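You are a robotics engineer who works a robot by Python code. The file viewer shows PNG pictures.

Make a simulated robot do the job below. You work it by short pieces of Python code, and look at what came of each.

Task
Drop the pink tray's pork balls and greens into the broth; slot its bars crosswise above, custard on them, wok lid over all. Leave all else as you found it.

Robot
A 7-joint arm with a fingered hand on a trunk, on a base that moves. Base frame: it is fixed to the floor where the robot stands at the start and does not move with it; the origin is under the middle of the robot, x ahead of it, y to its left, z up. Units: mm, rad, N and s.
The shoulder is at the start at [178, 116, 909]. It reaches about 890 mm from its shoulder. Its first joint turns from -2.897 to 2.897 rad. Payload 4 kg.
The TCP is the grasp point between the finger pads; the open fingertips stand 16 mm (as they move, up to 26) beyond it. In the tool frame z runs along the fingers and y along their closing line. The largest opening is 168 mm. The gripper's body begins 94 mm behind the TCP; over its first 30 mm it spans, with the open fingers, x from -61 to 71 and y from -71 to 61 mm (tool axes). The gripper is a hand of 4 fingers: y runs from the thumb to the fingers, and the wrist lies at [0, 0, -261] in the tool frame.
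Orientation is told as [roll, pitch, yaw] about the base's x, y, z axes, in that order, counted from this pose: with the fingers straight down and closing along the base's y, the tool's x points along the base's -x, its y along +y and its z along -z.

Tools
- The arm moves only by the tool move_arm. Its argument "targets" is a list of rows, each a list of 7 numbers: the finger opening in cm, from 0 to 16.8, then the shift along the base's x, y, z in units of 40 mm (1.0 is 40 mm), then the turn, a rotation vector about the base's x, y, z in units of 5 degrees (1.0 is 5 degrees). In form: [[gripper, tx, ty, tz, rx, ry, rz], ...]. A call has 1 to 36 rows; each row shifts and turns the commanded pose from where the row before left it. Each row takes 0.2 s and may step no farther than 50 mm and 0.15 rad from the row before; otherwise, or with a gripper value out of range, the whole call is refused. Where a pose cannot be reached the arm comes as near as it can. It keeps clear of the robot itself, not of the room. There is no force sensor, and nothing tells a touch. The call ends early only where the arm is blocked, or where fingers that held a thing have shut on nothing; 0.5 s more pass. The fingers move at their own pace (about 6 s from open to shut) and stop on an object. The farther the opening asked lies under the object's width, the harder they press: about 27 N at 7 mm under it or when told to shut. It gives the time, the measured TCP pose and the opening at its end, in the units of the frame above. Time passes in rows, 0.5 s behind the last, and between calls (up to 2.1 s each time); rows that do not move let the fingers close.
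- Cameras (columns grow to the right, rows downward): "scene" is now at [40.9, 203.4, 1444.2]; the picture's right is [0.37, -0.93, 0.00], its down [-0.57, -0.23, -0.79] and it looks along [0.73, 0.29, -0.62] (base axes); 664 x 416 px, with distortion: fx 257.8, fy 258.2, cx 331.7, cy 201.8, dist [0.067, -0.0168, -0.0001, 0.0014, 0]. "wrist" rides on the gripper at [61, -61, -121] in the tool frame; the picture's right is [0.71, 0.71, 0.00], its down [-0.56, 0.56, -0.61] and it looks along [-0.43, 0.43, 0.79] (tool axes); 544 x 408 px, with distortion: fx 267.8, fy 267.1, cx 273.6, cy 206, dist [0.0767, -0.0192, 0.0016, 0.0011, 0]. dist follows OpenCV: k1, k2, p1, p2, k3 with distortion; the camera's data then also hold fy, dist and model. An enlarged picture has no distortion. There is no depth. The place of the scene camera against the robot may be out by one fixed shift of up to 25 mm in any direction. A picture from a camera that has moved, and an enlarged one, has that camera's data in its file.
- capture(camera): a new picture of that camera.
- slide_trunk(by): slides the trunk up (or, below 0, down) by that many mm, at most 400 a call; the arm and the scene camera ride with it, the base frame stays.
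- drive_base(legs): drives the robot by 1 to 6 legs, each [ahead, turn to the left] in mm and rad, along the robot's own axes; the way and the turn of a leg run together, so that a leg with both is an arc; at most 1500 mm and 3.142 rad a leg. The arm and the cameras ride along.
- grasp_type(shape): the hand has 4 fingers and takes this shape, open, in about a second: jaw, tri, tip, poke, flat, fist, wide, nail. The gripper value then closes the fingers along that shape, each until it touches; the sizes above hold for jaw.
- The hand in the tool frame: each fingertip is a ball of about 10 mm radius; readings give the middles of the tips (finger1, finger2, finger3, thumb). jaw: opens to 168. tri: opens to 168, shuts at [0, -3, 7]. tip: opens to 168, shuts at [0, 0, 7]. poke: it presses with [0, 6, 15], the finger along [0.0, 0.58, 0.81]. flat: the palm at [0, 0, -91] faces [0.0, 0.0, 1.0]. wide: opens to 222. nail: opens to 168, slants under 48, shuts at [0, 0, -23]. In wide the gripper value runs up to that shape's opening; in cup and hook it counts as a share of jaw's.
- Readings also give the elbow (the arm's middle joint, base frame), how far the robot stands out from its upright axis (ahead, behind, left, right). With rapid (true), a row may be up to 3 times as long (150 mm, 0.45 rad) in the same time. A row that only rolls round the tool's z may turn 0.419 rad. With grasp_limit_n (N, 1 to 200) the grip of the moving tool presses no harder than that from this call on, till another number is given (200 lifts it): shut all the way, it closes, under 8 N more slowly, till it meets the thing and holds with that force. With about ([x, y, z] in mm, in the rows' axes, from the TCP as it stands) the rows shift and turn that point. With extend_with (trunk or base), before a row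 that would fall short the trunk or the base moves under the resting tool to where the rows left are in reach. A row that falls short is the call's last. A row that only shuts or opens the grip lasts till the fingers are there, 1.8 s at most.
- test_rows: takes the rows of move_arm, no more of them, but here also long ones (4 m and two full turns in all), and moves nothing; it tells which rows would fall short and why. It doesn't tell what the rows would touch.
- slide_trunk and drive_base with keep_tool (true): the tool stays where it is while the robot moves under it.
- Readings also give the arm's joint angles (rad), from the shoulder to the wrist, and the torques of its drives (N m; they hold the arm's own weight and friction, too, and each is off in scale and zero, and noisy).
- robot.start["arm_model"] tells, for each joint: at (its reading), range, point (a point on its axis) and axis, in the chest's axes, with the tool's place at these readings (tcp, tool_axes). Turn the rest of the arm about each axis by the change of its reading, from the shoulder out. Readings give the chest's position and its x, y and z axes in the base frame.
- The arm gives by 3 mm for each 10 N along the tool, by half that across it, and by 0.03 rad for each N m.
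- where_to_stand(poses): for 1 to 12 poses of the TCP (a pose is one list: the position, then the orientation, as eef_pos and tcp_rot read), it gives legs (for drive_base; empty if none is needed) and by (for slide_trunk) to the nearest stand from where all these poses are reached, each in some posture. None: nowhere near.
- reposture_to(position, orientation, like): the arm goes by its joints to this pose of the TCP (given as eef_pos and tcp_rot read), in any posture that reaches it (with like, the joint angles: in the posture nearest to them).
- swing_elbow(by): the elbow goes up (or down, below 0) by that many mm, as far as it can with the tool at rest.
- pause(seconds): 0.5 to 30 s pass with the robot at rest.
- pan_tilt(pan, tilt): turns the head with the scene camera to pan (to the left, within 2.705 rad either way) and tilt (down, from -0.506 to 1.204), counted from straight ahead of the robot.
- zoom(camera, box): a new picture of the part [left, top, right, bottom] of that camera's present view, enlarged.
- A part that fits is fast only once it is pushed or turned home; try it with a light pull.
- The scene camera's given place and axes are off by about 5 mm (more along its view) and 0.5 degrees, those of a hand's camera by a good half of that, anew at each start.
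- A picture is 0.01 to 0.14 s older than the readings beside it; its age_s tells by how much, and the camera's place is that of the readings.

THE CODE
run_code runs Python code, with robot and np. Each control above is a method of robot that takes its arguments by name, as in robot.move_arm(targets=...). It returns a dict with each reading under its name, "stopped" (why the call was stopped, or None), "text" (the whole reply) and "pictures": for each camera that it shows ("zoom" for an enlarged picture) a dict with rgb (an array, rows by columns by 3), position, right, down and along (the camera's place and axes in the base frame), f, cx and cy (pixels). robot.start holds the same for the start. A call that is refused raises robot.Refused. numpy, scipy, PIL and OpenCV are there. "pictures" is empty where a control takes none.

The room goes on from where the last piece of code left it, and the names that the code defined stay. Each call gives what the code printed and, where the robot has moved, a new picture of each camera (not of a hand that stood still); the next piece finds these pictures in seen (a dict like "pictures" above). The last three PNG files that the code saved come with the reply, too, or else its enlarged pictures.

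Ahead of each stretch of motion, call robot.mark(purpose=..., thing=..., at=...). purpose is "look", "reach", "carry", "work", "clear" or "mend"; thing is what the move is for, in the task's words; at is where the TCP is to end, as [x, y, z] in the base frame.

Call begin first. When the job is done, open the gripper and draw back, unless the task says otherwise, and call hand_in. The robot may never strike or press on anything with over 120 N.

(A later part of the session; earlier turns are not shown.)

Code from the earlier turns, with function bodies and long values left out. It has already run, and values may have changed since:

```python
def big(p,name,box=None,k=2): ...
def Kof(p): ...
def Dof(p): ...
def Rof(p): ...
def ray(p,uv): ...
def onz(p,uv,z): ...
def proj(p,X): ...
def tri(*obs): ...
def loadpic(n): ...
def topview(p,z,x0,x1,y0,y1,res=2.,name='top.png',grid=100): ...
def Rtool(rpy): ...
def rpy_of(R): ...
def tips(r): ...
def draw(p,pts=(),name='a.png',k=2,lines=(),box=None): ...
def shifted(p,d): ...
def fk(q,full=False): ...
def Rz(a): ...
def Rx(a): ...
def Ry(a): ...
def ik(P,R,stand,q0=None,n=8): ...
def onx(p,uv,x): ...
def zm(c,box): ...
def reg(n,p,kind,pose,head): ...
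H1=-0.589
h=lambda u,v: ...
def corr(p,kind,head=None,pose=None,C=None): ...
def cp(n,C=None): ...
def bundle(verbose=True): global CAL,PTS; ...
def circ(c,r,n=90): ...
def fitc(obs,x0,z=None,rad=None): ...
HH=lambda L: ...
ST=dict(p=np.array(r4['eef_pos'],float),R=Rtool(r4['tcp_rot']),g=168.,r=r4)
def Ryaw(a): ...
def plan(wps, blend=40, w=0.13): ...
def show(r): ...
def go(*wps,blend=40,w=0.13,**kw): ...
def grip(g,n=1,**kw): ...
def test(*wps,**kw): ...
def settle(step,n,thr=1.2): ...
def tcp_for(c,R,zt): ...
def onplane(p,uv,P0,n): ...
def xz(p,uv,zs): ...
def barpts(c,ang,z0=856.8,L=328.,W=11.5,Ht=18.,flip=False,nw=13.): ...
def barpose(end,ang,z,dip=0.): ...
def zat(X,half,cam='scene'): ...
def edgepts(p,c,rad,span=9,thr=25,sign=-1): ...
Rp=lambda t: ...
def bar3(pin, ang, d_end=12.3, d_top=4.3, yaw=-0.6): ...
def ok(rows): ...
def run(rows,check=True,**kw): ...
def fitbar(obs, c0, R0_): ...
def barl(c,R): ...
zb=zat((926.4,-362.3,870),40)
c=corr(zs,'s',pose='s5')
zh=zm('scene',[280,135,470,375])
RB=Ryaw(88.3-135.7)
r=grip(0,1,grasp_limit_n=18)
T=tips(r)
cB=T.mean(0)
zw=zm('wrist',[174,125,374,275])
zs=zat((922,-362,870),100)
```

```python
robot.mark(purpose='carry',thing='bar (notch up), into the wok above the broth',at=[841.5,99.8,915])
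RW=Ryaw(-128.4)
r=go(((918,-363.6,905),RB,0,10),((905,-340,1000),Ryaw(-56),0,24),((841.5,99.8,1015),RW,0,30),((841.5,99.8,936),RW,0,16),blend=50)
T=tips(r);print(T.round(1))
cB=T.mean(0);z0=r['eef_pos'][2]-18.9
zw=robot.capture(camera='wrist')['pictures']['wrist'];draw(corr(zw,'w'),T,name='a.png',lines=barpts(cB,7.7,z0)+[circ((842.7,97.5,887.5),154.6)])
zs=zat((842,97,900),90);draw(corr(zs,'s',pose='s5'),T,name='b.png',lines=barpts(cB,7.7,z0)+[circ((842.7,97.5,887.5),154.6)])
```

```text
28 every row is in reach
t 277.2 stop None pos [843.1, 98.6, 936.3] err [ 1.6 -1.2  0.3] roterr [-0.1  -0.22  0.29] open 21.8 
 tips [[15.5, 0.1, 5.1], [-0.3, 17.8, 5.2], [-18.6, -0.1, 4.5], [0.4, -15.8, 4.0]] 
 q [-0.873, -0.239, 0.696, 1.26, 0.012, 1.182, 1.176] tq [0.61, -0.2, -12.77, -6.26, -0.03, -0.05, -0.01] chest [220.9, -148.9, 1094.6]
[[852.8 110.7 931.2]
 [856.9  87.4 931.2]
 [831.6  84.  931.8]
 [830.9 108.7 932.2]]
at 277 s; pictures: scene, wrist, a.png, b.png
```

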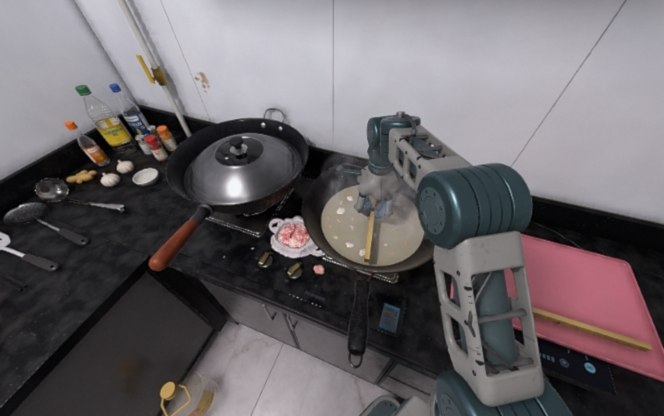

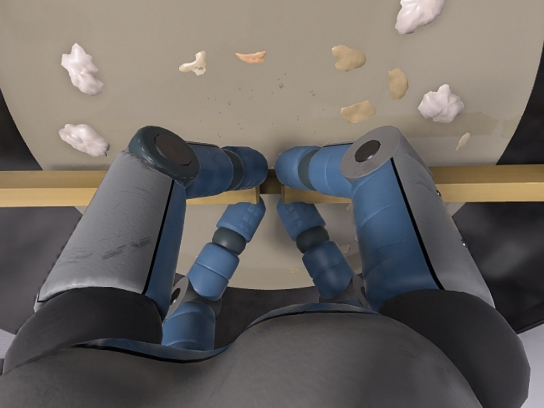

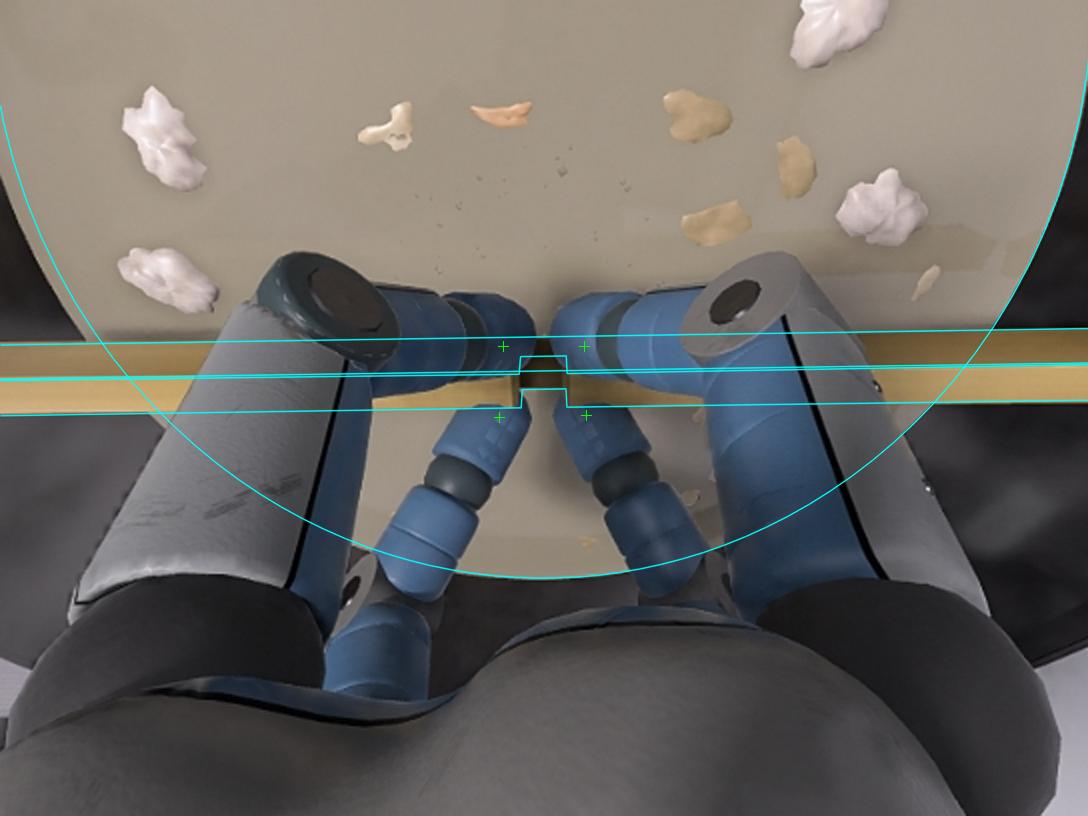

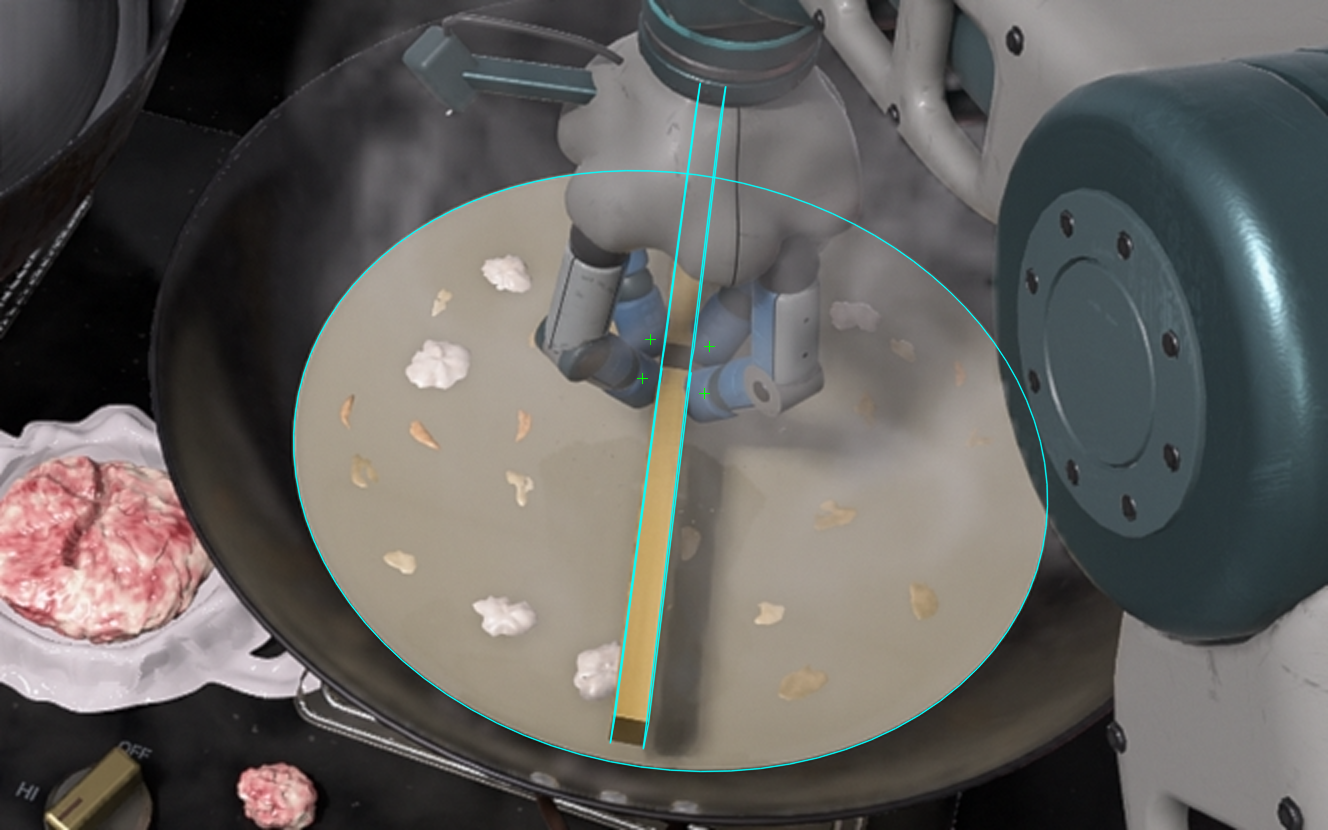

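```python
zw0=zm('wrist',[174,125,374,275])
r=go(((841.6,99.8,914),RW,0,6))
T=tips(r);print(T.round(1))
cB=T.mean(0);z0=r['eef_pos'][2]-18.9
zw=robot.capture(camera='wrist')['pictures']['wrist'];draw(corr(zw,'w'),T,name='a.png',lines=barpts(cB,7.7,z0)+[circ((842.7,97.5,887.5),154.6)])
zs=zat((780,90,900),60);draw(corr(zs,'s',pose='s5'),T,name='b.png')
```

```text
6 every row is in reach
t 278.9 stop None pos [843.0, 100.0, 918.1] err [1.4 0.2 4.1] roterr [-0.08 -0.38  0.17] open 22.2 
 tips [[15.5, 0.1, 5.1], [-0.3, 17.8, 5.2], [-18.6, -0.1, 4.5], [0.4, -15.8, 4.0]] 
 q [-0.871, -0.244, 0.721, 1.286, 0.012, 1.129, 1.18] tq [-0.62, -0.7, -10.35, -5.03, -0.09, -0.71, -0.06] chest [220.0, -149.4, 1093.1]
[[852.7 112.1 913. ]
 [856.8  88.7 913. ]
 [831.4  85.4 913.5]
 [830.9 110.1 914. ]]
at 279 s; pictures: scene, wrist, a.png, b.png
```

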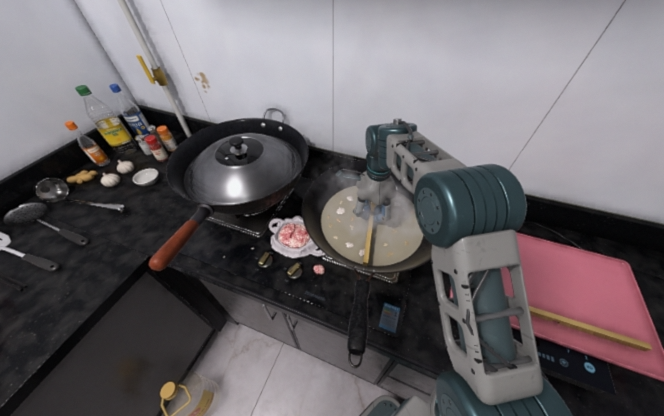

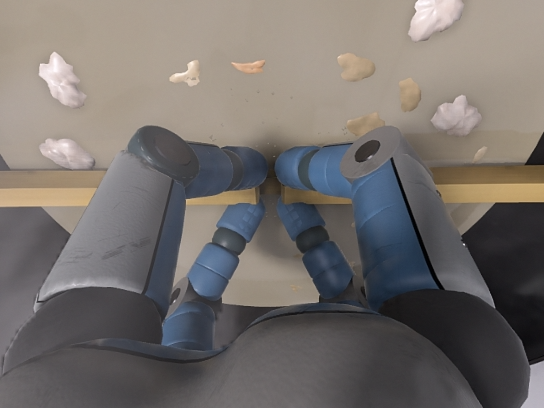

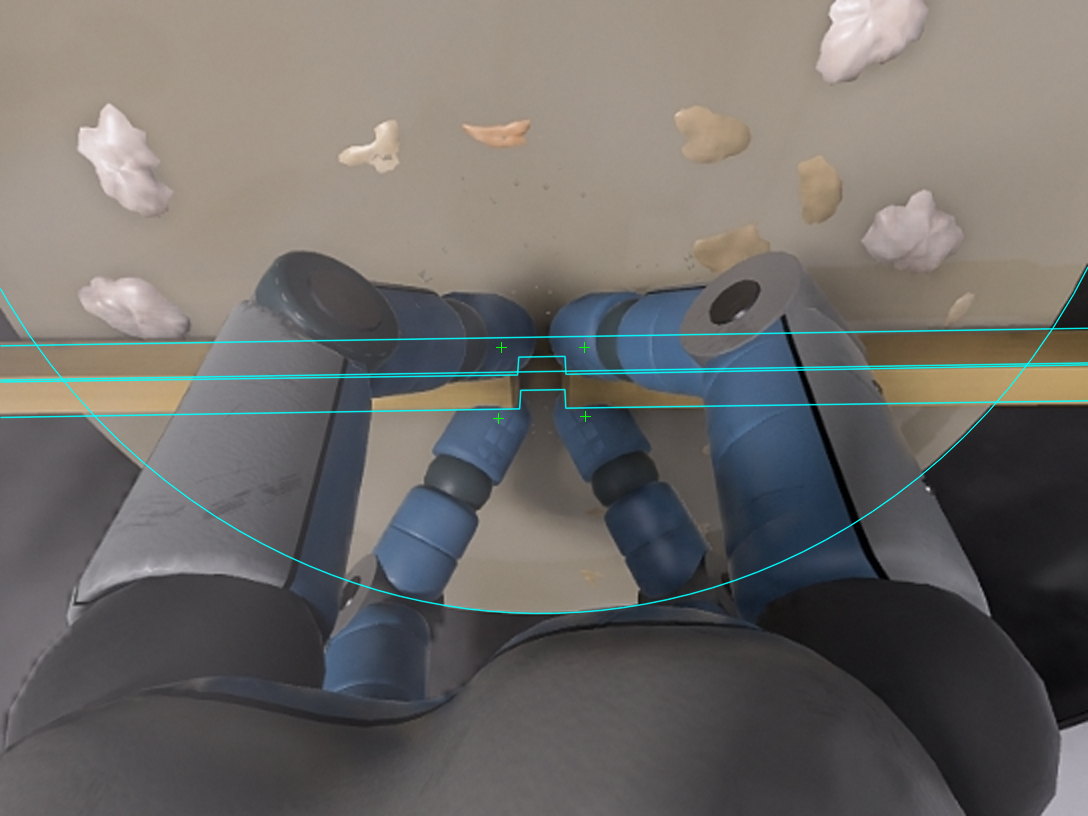

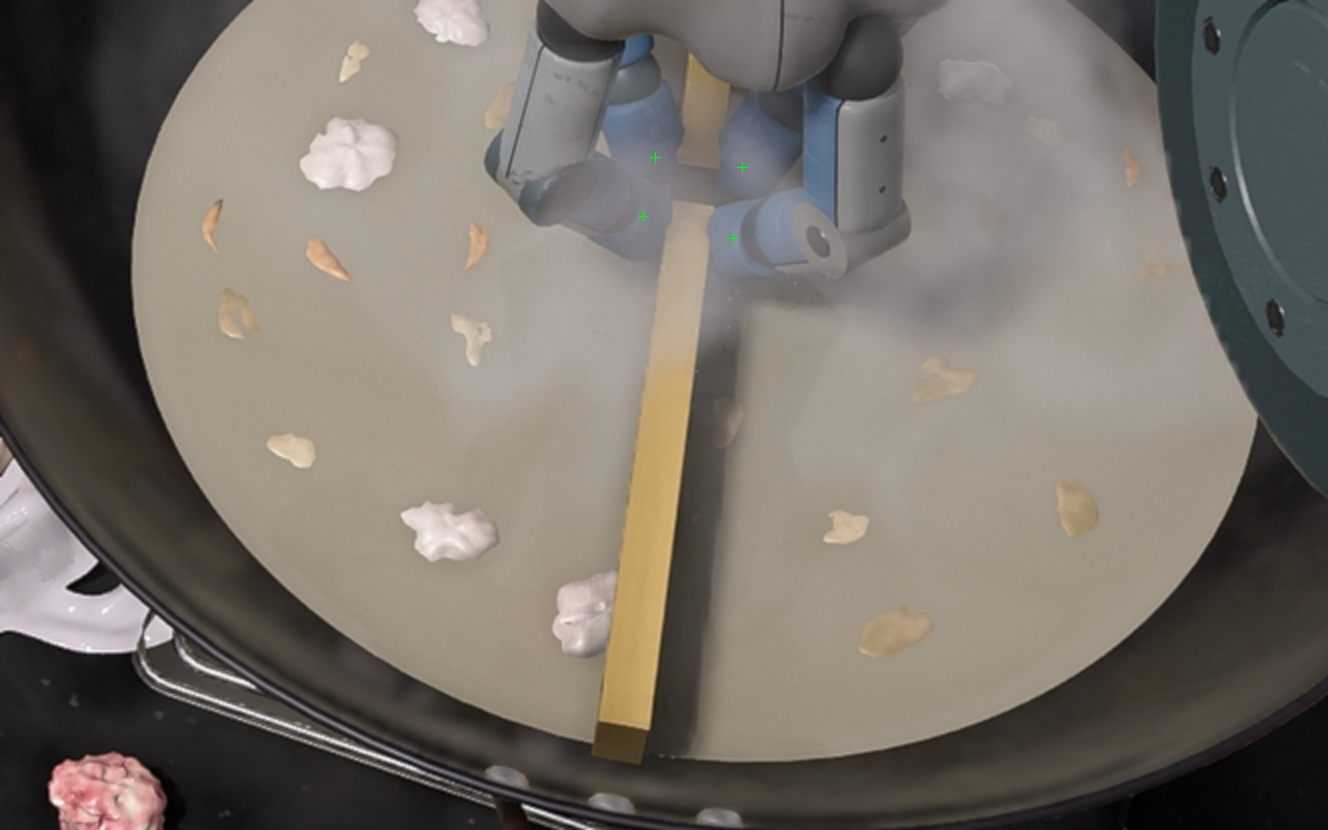

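```python
robot.mark(purpose='clear',thing='bar (notch up)',at=[842,100,1000])
r=run([[0,0,0,2.8/40,0,0,0],[3.8,0,0,0,0,0,0]])
zw=zm('wrist',[174,125,374,275]);big(zw,'c.png');reg('Q0',zw,'w',None,H1)
FC=np.array([716.2,-369.2]);FA=89.5
G=FC-68*np.array([np.cos(np.radians(FA)),np.sin(np.radians(FA))])
RF=Ryaw(FA-135.7-90)
wp=[((841.6,99.8,945),RW,38,12),((835,75,1005),RW,38,24),((722,-330,1005),RF,38,36),((G[0],G[1],930),RF,38,26),((G[0],G[1],900),RF,38,14)]
robot.mark(purpose='reach',thing='bar (notch down)',at=[float(G[0]),float(G[1]),875])
r=go(*wp,blend=45)
T=tips(r);print(T.round(1))
zw=zm('wrist',[134,0,414,210]);draw(corr(zw,'w'),T,name='a.png',lines=barpts(FC,FA,flip=True))
zs=zat((842,97,900),90);draw(corr(zs,'s',pose='s5'),name='b.png',lines=barpts((843,98.5),7.6,899)+[circ((842.7,97.5,887.5),154.6)]);reg('Q1',zs,'s','s5',H1)
```

```text
2 every row is in reach
t 280.4 stop None pos [842.9, 101.2, 916.9] err [1.3 1.4 0.1] roterr [-0.22  0.1   0.17] open 39.7 
 tips [[28.7, 0.0, 6.2], [0.3, 28.3, 5.9], [-28.7, -0.4, 6.7], [0.2, -28.8, 6.9]] 
 q [-0.873, -0.241, 0.73, 1.276, 0.009, 1.14, 1.182] tq [0.32, -0.04, -12.61, -6.41, 0.04, 0.02, -0.05] chest [221.2, -149.3, 1093.4]
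26 every row is in reach
t 286.0 stop None pos [716.4, -436.6, 900.4] err [0.8 0.6 0.4] roterr [-0.28 -0.04  0.18] open 38.1 
 tips [[28.7, 0.0, 6.2], [-0.2, 27.8, 6.9], [-28.7, -0.4, 6.7], [0.2, -28.8, 6.9]] 
 q [-0.014, -0.089, 0.311, 2.019, 0.003, 0.808, 0.312] tq [0.42, 0.02, -8.37, -5.17, 0.07, -0.05, -0.04] chest [221.1, -149.5, 1093.5]
[[ 737.1 -416.7  894.1]
 [ 735.6 -456.8  893.6]
 [ 695.5 -456.3  893.8]
 [ 696.5 -415.8  893.4]]
at 286 s; pictures: scene, wrist, c.png, a.png, b.png
```

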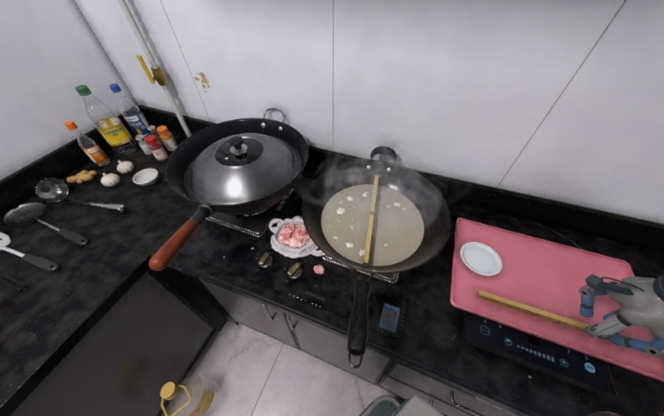

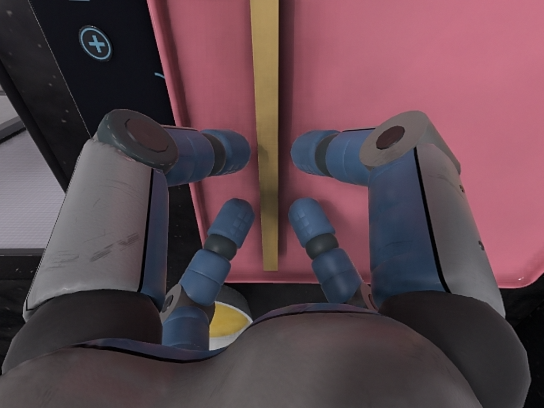

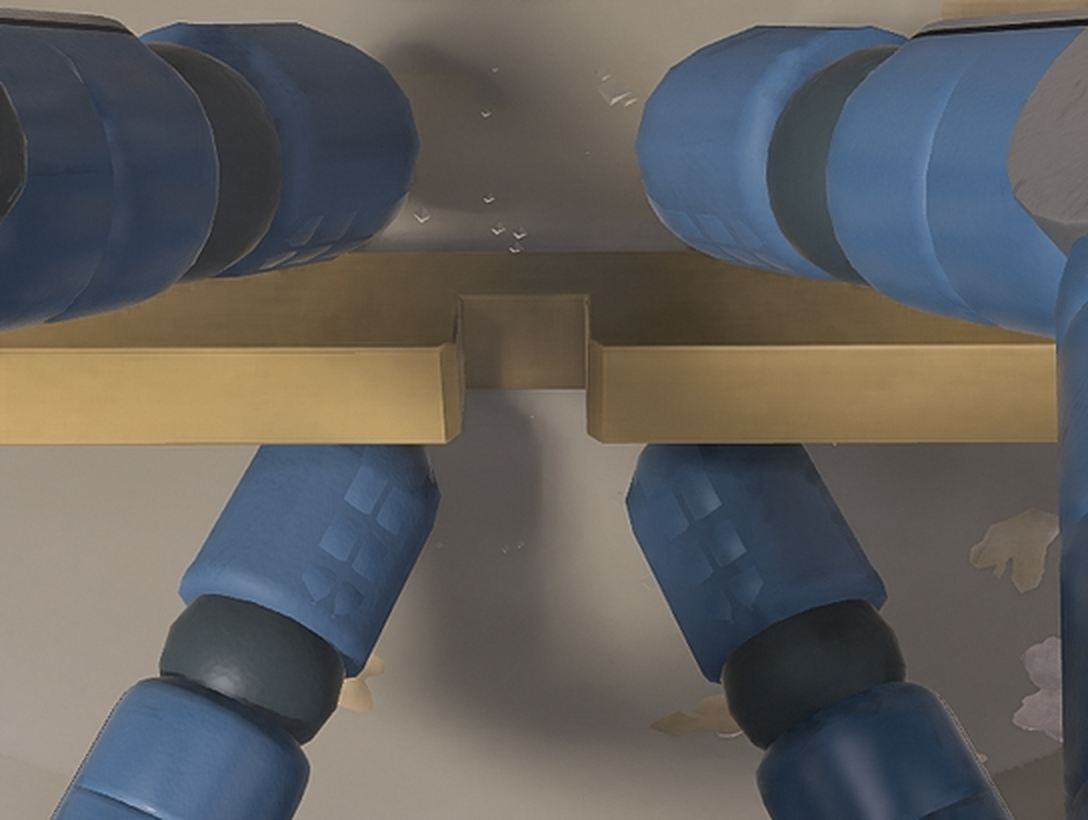

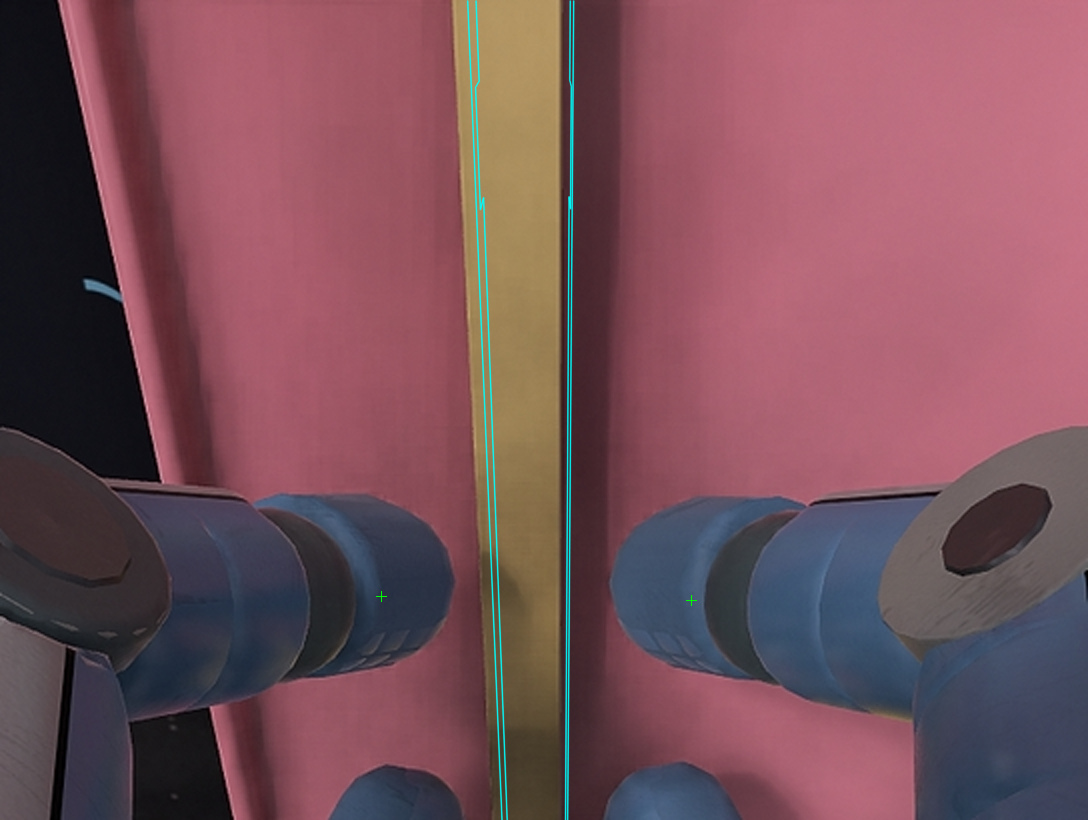

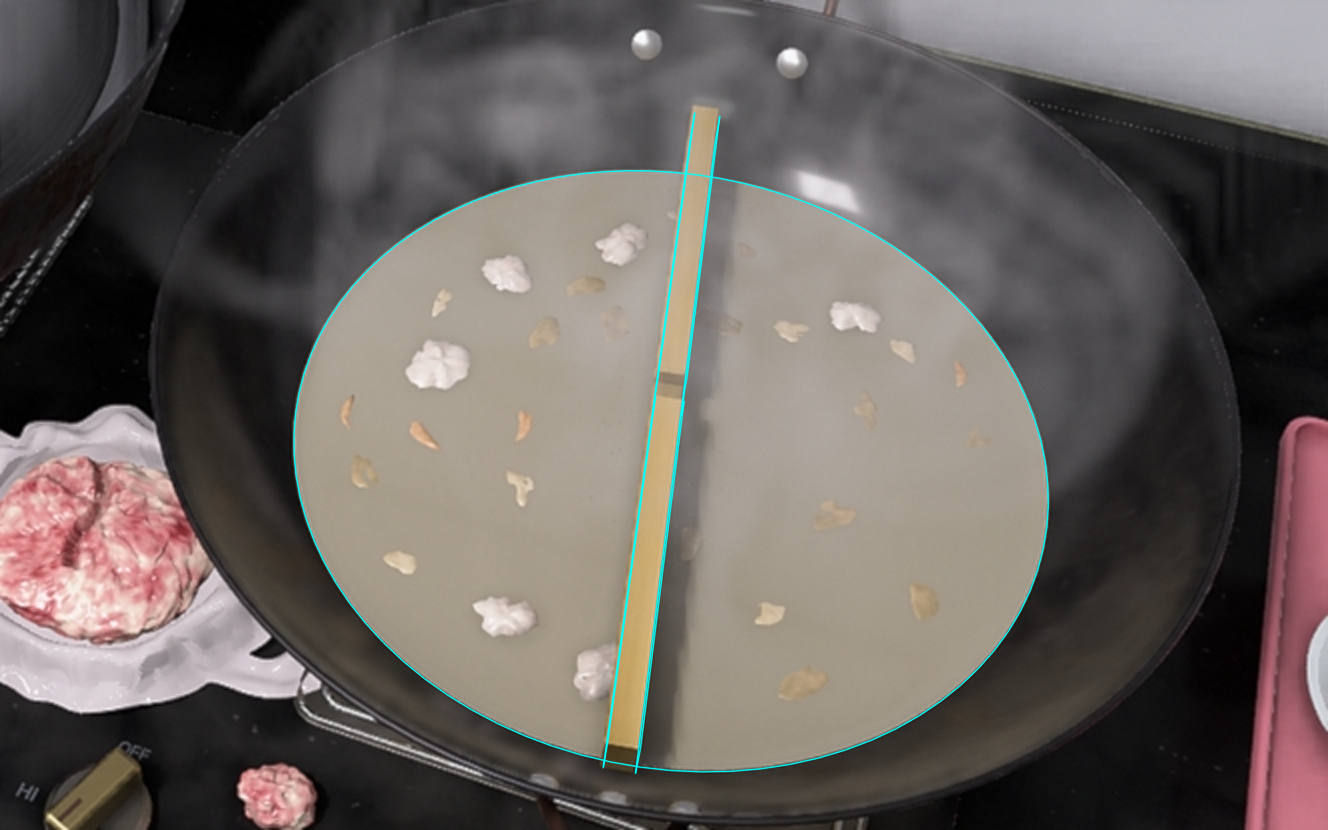

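```python
zn=zat((843,98.5,912),28);reg('Q2',zn,'s','s5',H1);draw(cp('Q2'),name='c.png',pts=np.vstack(barpts((843,98.5),7.6,899)))
robot.mark(purpose='reach',thing='bar (notch down)',at=[714.3,-437.2,875])
r=go(((714.3,-437.2,874.8),RF,36,8))
r=grip(0,1,grasp_limit_n=18)
T=tips(r);print(T.round(1))
zw=zm('wrist',[80,0,470,292]);draw(corr(zw,'w'),T,name='a.png',lines=barpts(FC,FA,flip=True));reg('Q3',zw,'w',None,H1)
zs=zat((716,-380,870),50);draw(corr(zs,'s',pose='s5'),T,name='b.png',lines=barpts(FC,FA,flip=True))
```

```text
5 every row is in reach
t 287.2 stop None pos [713.6, -436.1, 875.1] err [-0.7  1.1  0.3] roterr [-0.28 -0.04  0.18] open 36.6 
 tips [[28.7, 0.0, 6.2], [0.7, 26.9, 7.3], [-26.9, 0.1, 6.4], [0.7, -27.5, 6.4]] 
 q [-0.012, -0.089, 0.365, 2.047, 0.003, 0.726, 0.312] tq [0.74, 0.14, -9.02, -4.9, -0.01, -0.05, -0.04] chest [221.1, -149.5, 1093.5]
t 288.5 stop None pos [713.5, -436.1, 875.2] err [-0.8  1.1  0.4] roterr [-0.37 -0.11  0.18] open 22.3 
 tips [[17.4, -0.1, 5.2], [-0.2, 16.8, 4.9], [-18.1, -0.4, 6.7], [-0.9, -17.7, 4.5]] 
 q [-0.012, -0.089, 0.365, 2.047, 0.003, 0.726, 0.312] tq [0.22, -0.09, -8.77, -5.02, 0.09, -0.02, -0.05] chest [221.1, -149.4, 1093.4]
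[[ 726.  -424.   869.9]
 [ 725.  -448.4  870.4]
 [ 700.2 -448.4  868.6]
 [ 700.6 -424.   870.6]]
at 289 s; pictures: scene, wrist, c.png, a.png, b.png
```

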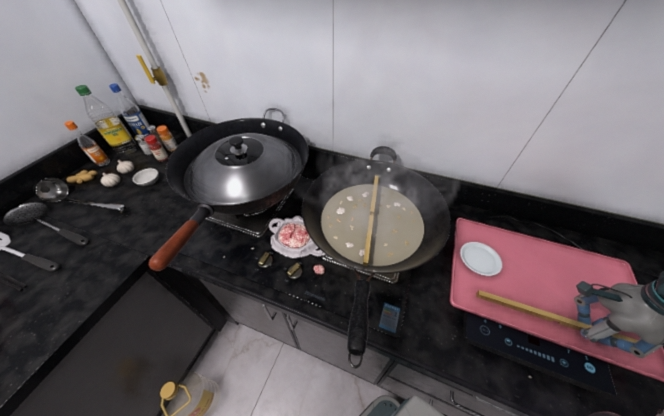

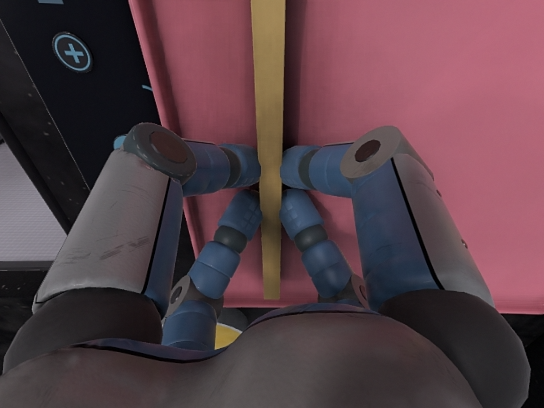

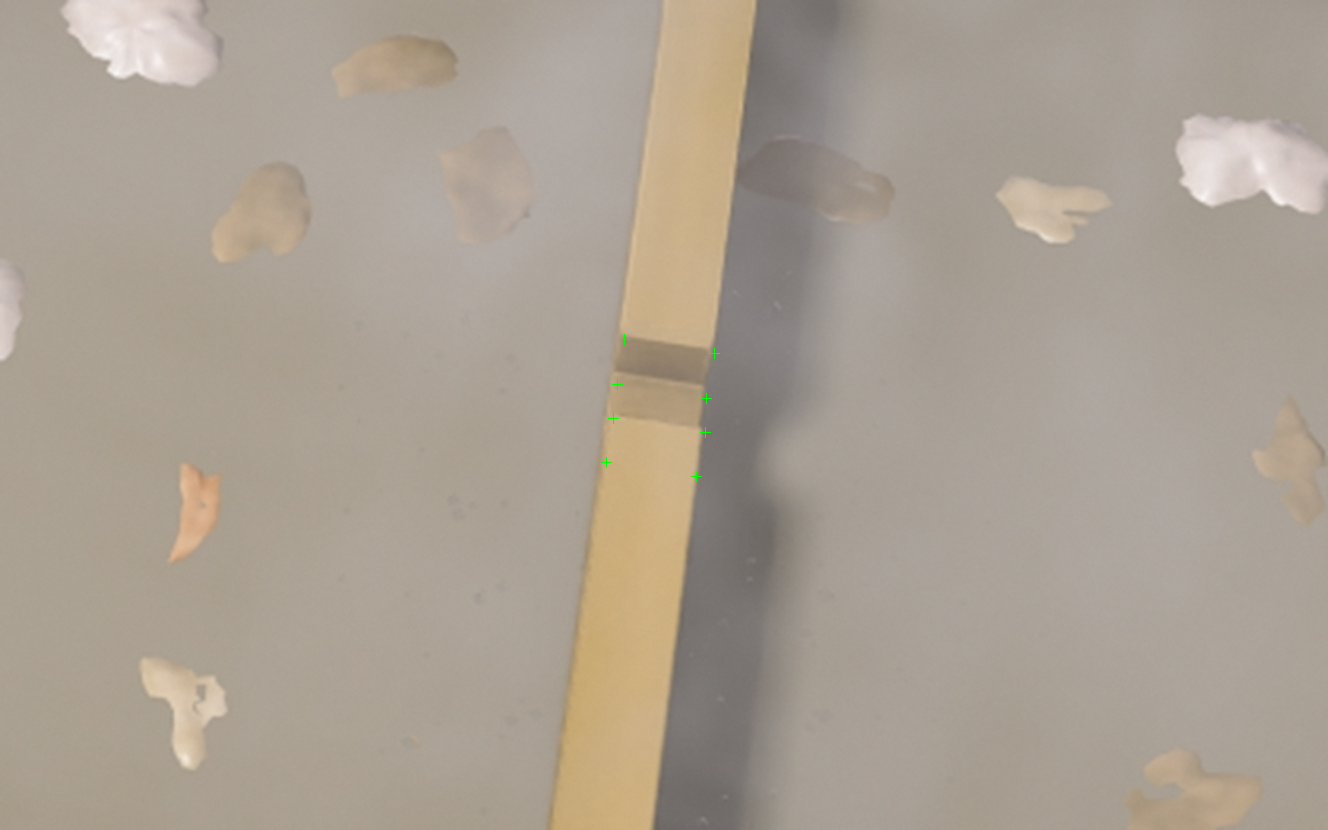

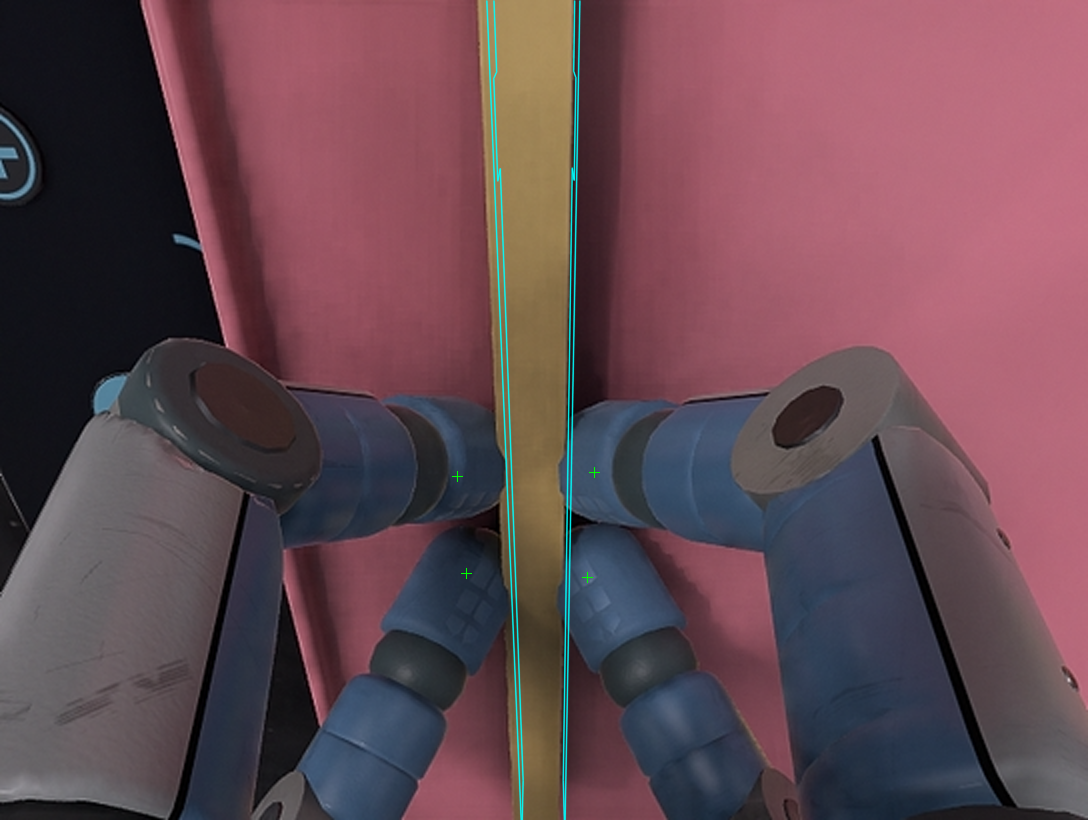

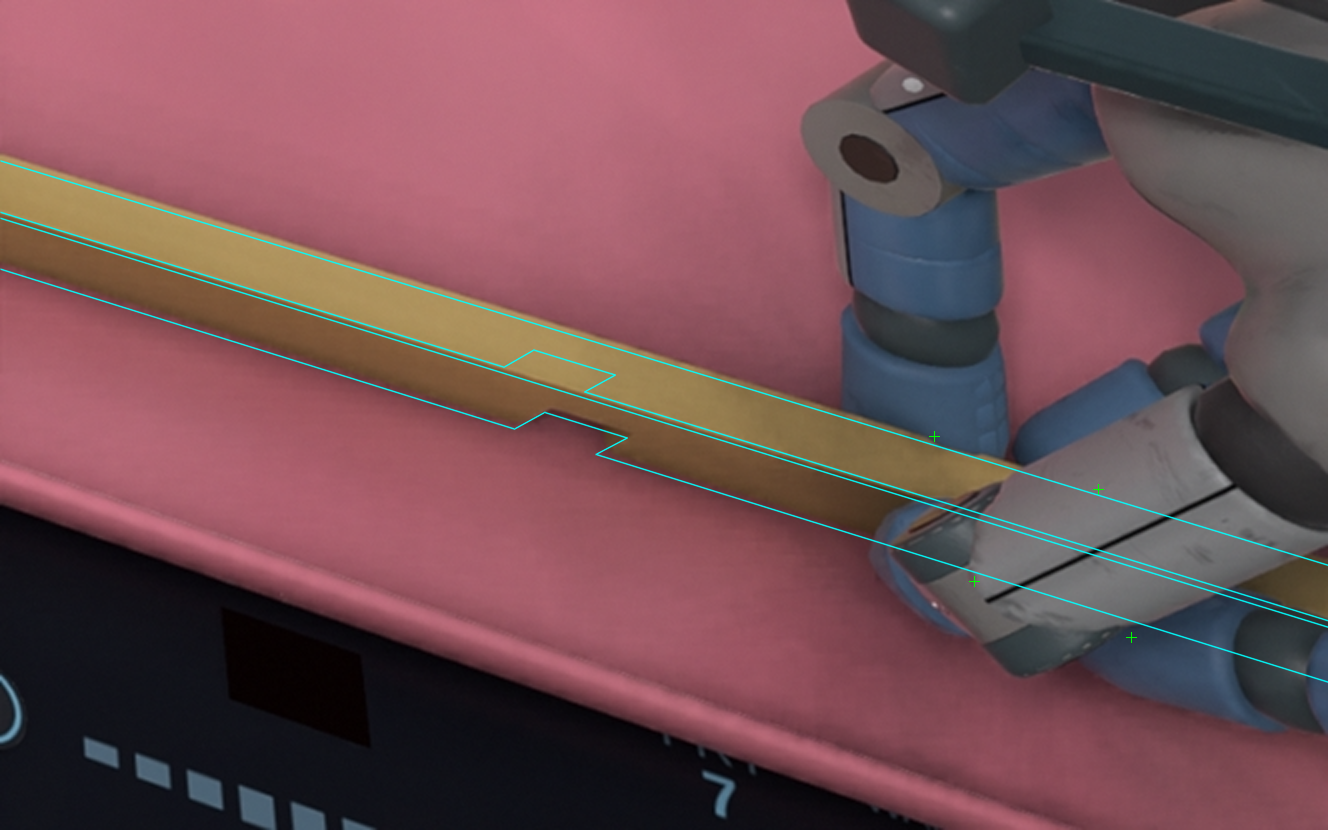

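```python
robot.mark(purpose='carry',thing='bar (notch down), crosswise onto the first bar',at=[851.9,31.5,917])
RX=Ryaw(-128.1)
r=go(((714.3,-437.2,905),RF,0,10),((725,-410,1008),RF,0,24),((851.9,31.5,1015),RX,0,30),((851.9,31.5,943),RX,0,14),blend=50)
T=tips(r);print(T.round(1))
def lookjoint():
    global zw,zs,zs2
    zw=zm('wrist',[200,0,340,105]);big(zw,'a.png')
    zs=zat((843,98.5,918),22);big(zs,'b.png')
    zs2=zat((842,97,900),90);big(zs2,'c.png')
lookjoint()
```

```text
30 every row is in reach
t 295.0 stop None pos [852.7, 31.6, 943.2] err [0.8 0.1 0.2] roterr [0.04 0.05 0.5 ] open 22.4 
 tips [[17.4, -0.1, 5.2], [0.0, 17.1, 6.3], [-19.0, -0.9, 4.3], [-0.9, -17.7, 4.5]] 
 q [-0.768, -0.237, 0.616, 1.368, 0.0, 1.157, 1.072] tq [0.32, 0.02, -11.53, -6.44, -0.03, -0.11, 0.0] chest [221.1, -149.3, 1093.5]
[[863.2  45.5 938. ]
 [866.2  21.2 936.9]
 [840.4  17.1 938.9]
 [838.1  41.7 938.7]]
at 295 s; pictures: scene, wrist, a.png, b.png, c.png
```

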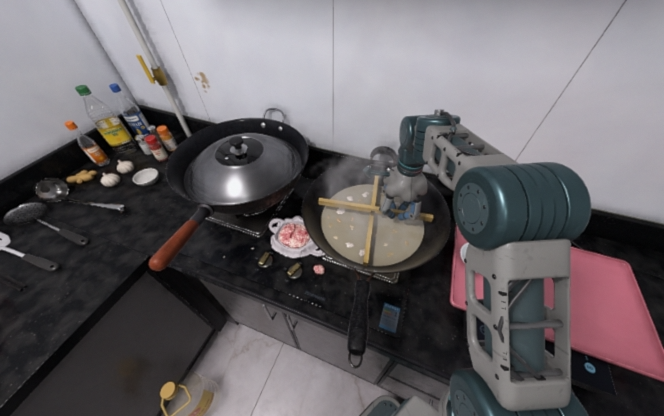

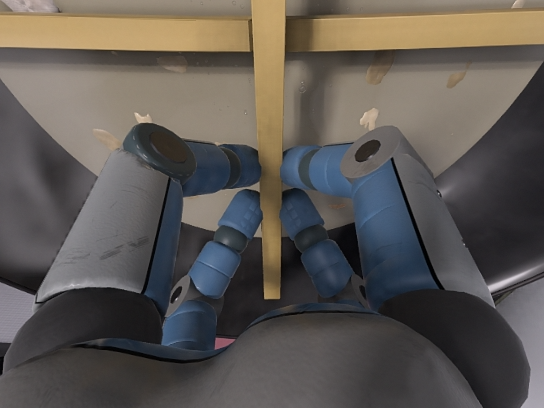

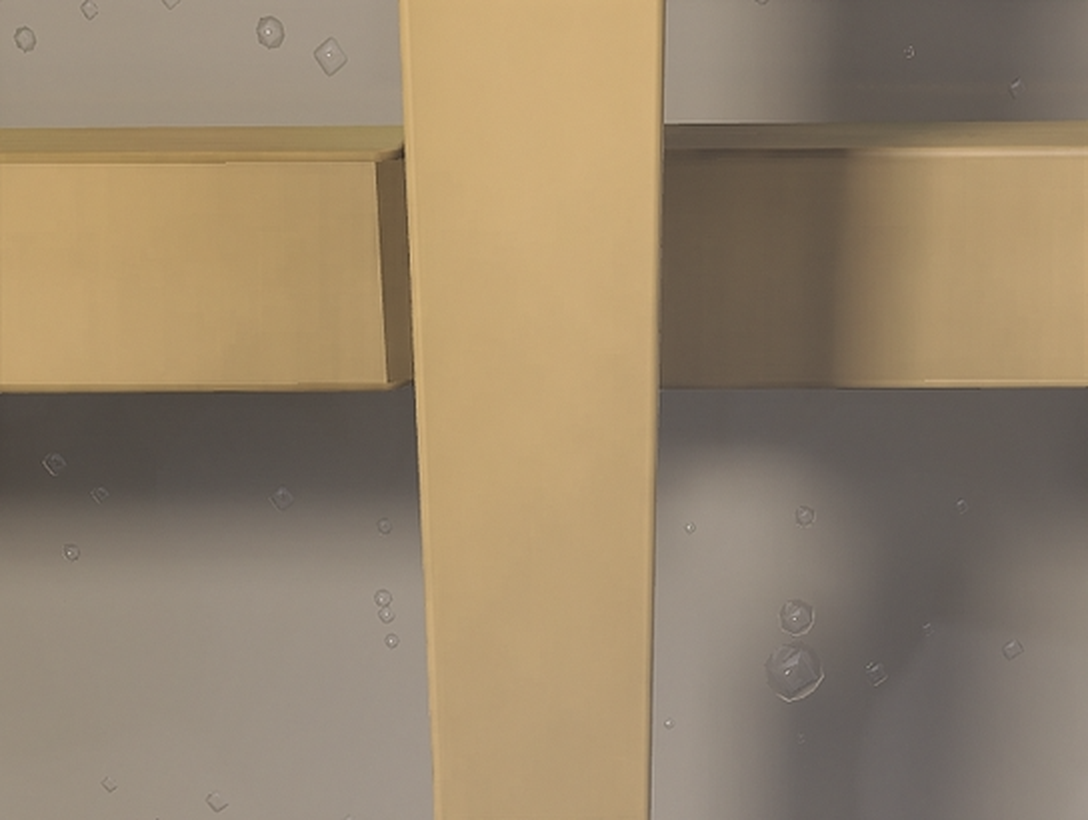

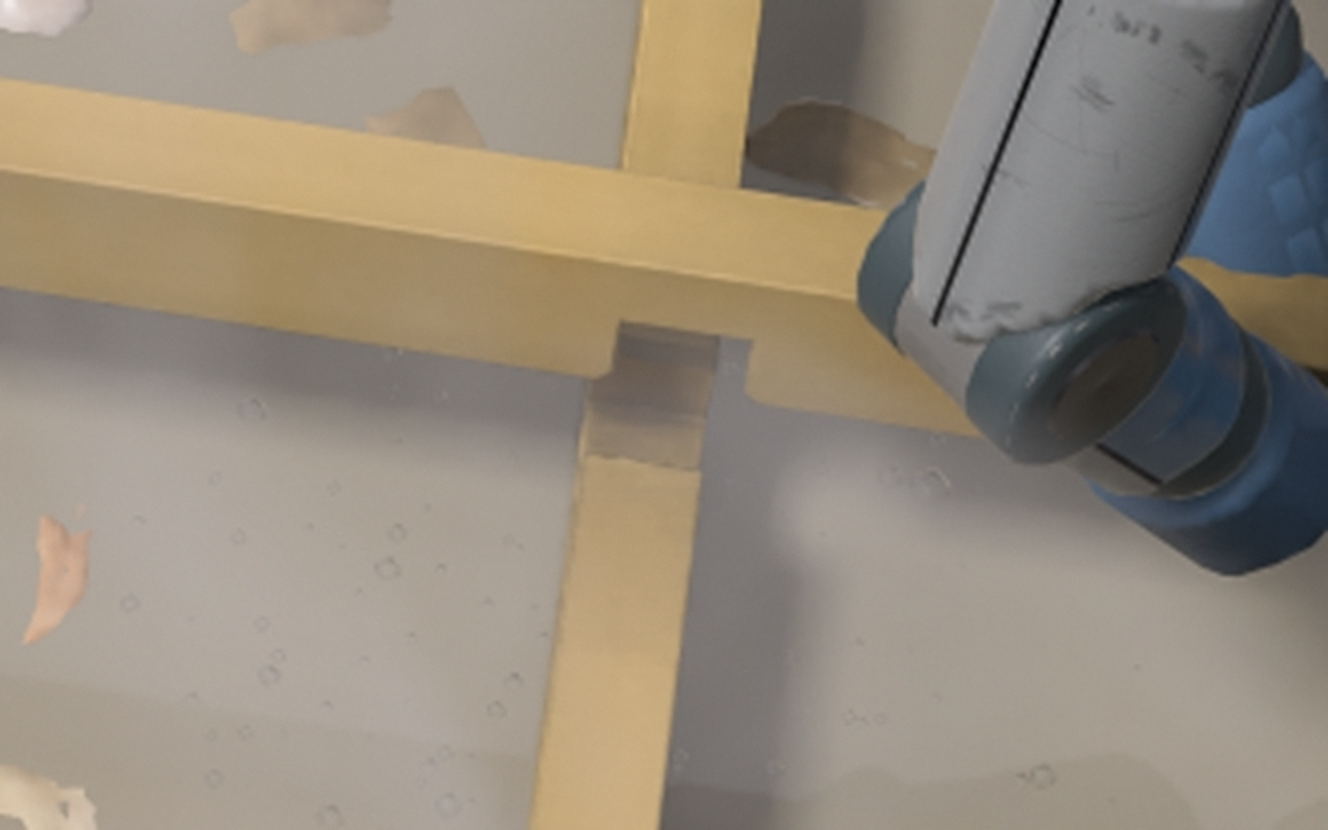

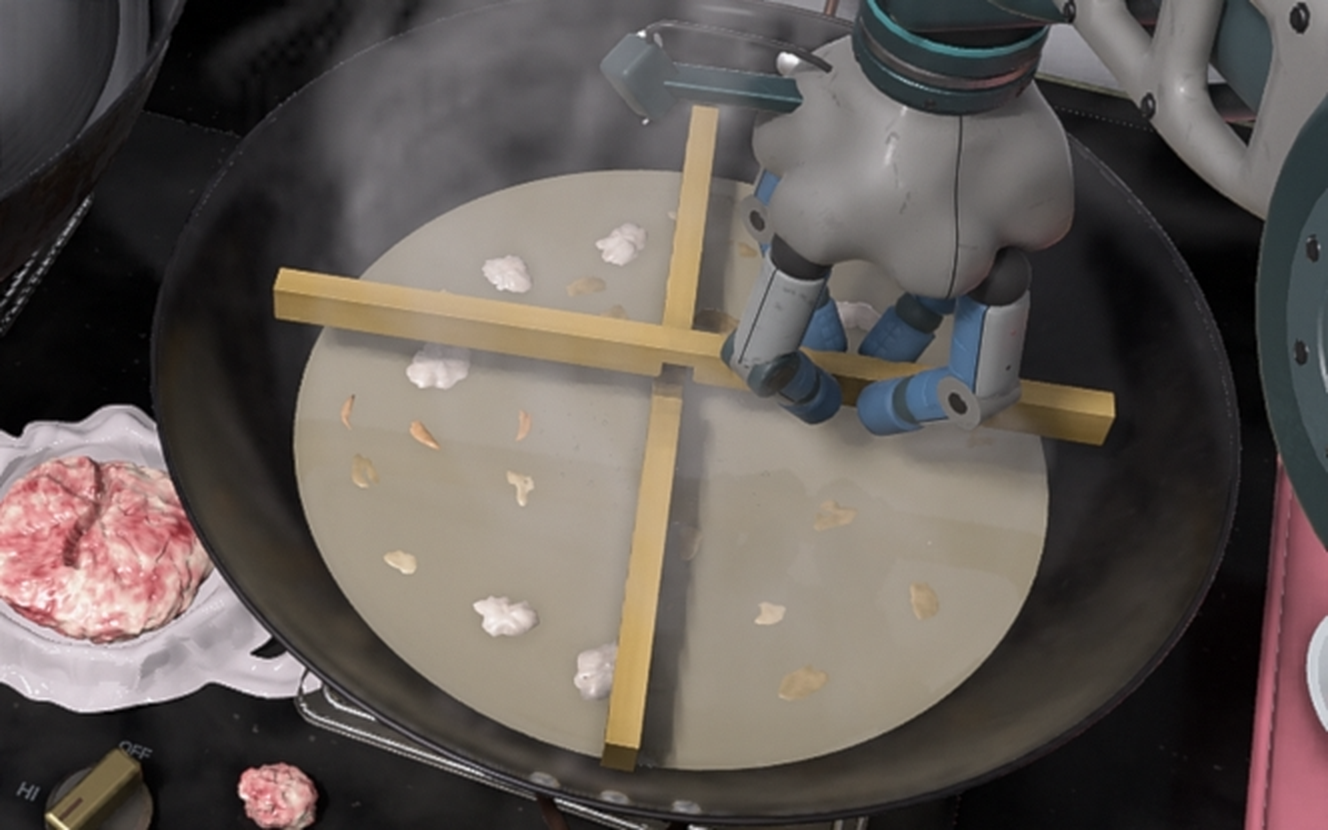

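```python
cw=corr(zw,'w');cs=corr(zs,'s',pose='s5');cs2=corr(zs2,'s',pose='s5')
U=Rz(7.6);N0=np.array([843.8,99,0]);loc=lambda X:(U.T@(X-N0)).round(2)
ztop=943.2-0.4
print('wrist: upper edges',[loc(onz(cw,h(*uv),ztop-.4)) for uv in[(408,270),(661,270),(400,5),(666,5),(434,815),(650,815)]])
print('wrist: lower chamfer edge',[loc(onz(cw,h(*uv),917)) for uv in[(376,162),(387,381)]])
print('wrist: lower far edge',[loc(onz(cw,h(*uv),916.6)) for uv in[(5,393),(1083,388)]])
c0=cp('Q0');print('Q0 chamfer',[loc(onz(c0,h(*uv),917)) for uv in[(440,346),(604,346),(447,441),(603,441)]],[loc(onz(c0,h(*uv),908)) for uv in[(461,296),(587,296)]])
print('scene: upper notch',[loc(onz(cs,h(*uv),ztop-9)) for uv in[(619,321),(752,340)]])
print('scene: lower top',[loc(onz(cs,h(*uv),917)) for uv in[(584,455),(700,472),(624,170),(741,186)]])
print('upper ends',[loc(onz(cs2,h(*uv),ztop)) for uv in[(281,268),(274,287),(1115,394),(1115,416)]])
print('lower ends',[loc(onz(cs2,h(*uv),917)) for uv in[(693,106),(718,108),(607,743),(640,748)]])
```

```text
wrist: upper edges [array([ -6.64,   4.44, 942.4 ]), array([  5.69,   4.38, 942.4 ]), array([ -6.45,  14.78, 942.4 ]), array([  5.71,  14.71, 942.4 ]), array([ -6.57, -21.76, 942.4 ]), array([  5.6 , -21.82, 942.4 ])]
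wrist: lower chamfer edge [array([ -9.93,   7.12, 917.  ]), array([ -9.95,  -3.92, 917.  ])]
wrist: lower far edge [array([-33.34,  -4.5 , 916.6 ]), array([ 32.39,  -4.57, 916.6 ])]
Q0 chamfer [array([ -8.6 ,   5.65, 917.  ]), array([  7.35,   5.5 , 917.  ]), array([ -8.53,  -6.1 , 917.  ]), array([  7.41,  -6.25, 917.  ])] [array([ -6.98,   5.64, 908.  ]), array([  5.88,   5.52, 908.  ])]
scene: upper notch [array([ -3.48,   4.63, 933.8 ]), array([ -3.34,  -8.31, 933.8 ])]
scene: lower top [array([ -7.11,   5.92, 917.  ]), array([ -7.  ,  -5.53, 917.  ]), array([ 30.83,   5.87, 917.  ]), array([ 31.02,  -6.02, 917.  ])]
upper ends [array([  8.55, 163.02, 942.8 ]), array([ -2.18, 163.37, 942.8 ]), array([   7.55, -167.53,  942.8 ]), array([  -3.51, -167.  ,  942.8 ])]
lower ends [array([167.34,   6.41, 917.  ]), array([168.23,  -5.02, 917.  ]), array([-165.16,    5.46,  917.  ]), array([-164.8 ,   -6.05,  917.  ])]
at 295 s; pictures: none, as the robot has not moved
```

```python
P=ST['p']+U@np.array([-1.5,1.9,0])
r=go(((P[0],P[1],935),RX,0,4),((P[0],P[1],927),RX,0,4),blend=2)
lookjoint()
```

```text
6 every row is in reach
t 296.7 stop None pos [850.7, 33.8, 926.9] err [ 0.5  0.6 -0.1] roterr [0.04 0.05 0.5 ] open 22.5 
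 tips [[17.4, -0.1, 5.2], [0.0, 17.1, 6.3], [-19.0, -0.9, 4.3], [-0.9, -17.7, 4.5]] 
 q [-0.768, -0.243, 0.635, 1.398, 0.0, 1.108, 1.079] tq [0.43, 0.02, -12.16, -6.31, 0.02, -0.04, -0.06] chest [221.2, -149.3, 1093.5]
at 297 s; pictures: scene, wrist, a.png, b.png, c.png
```

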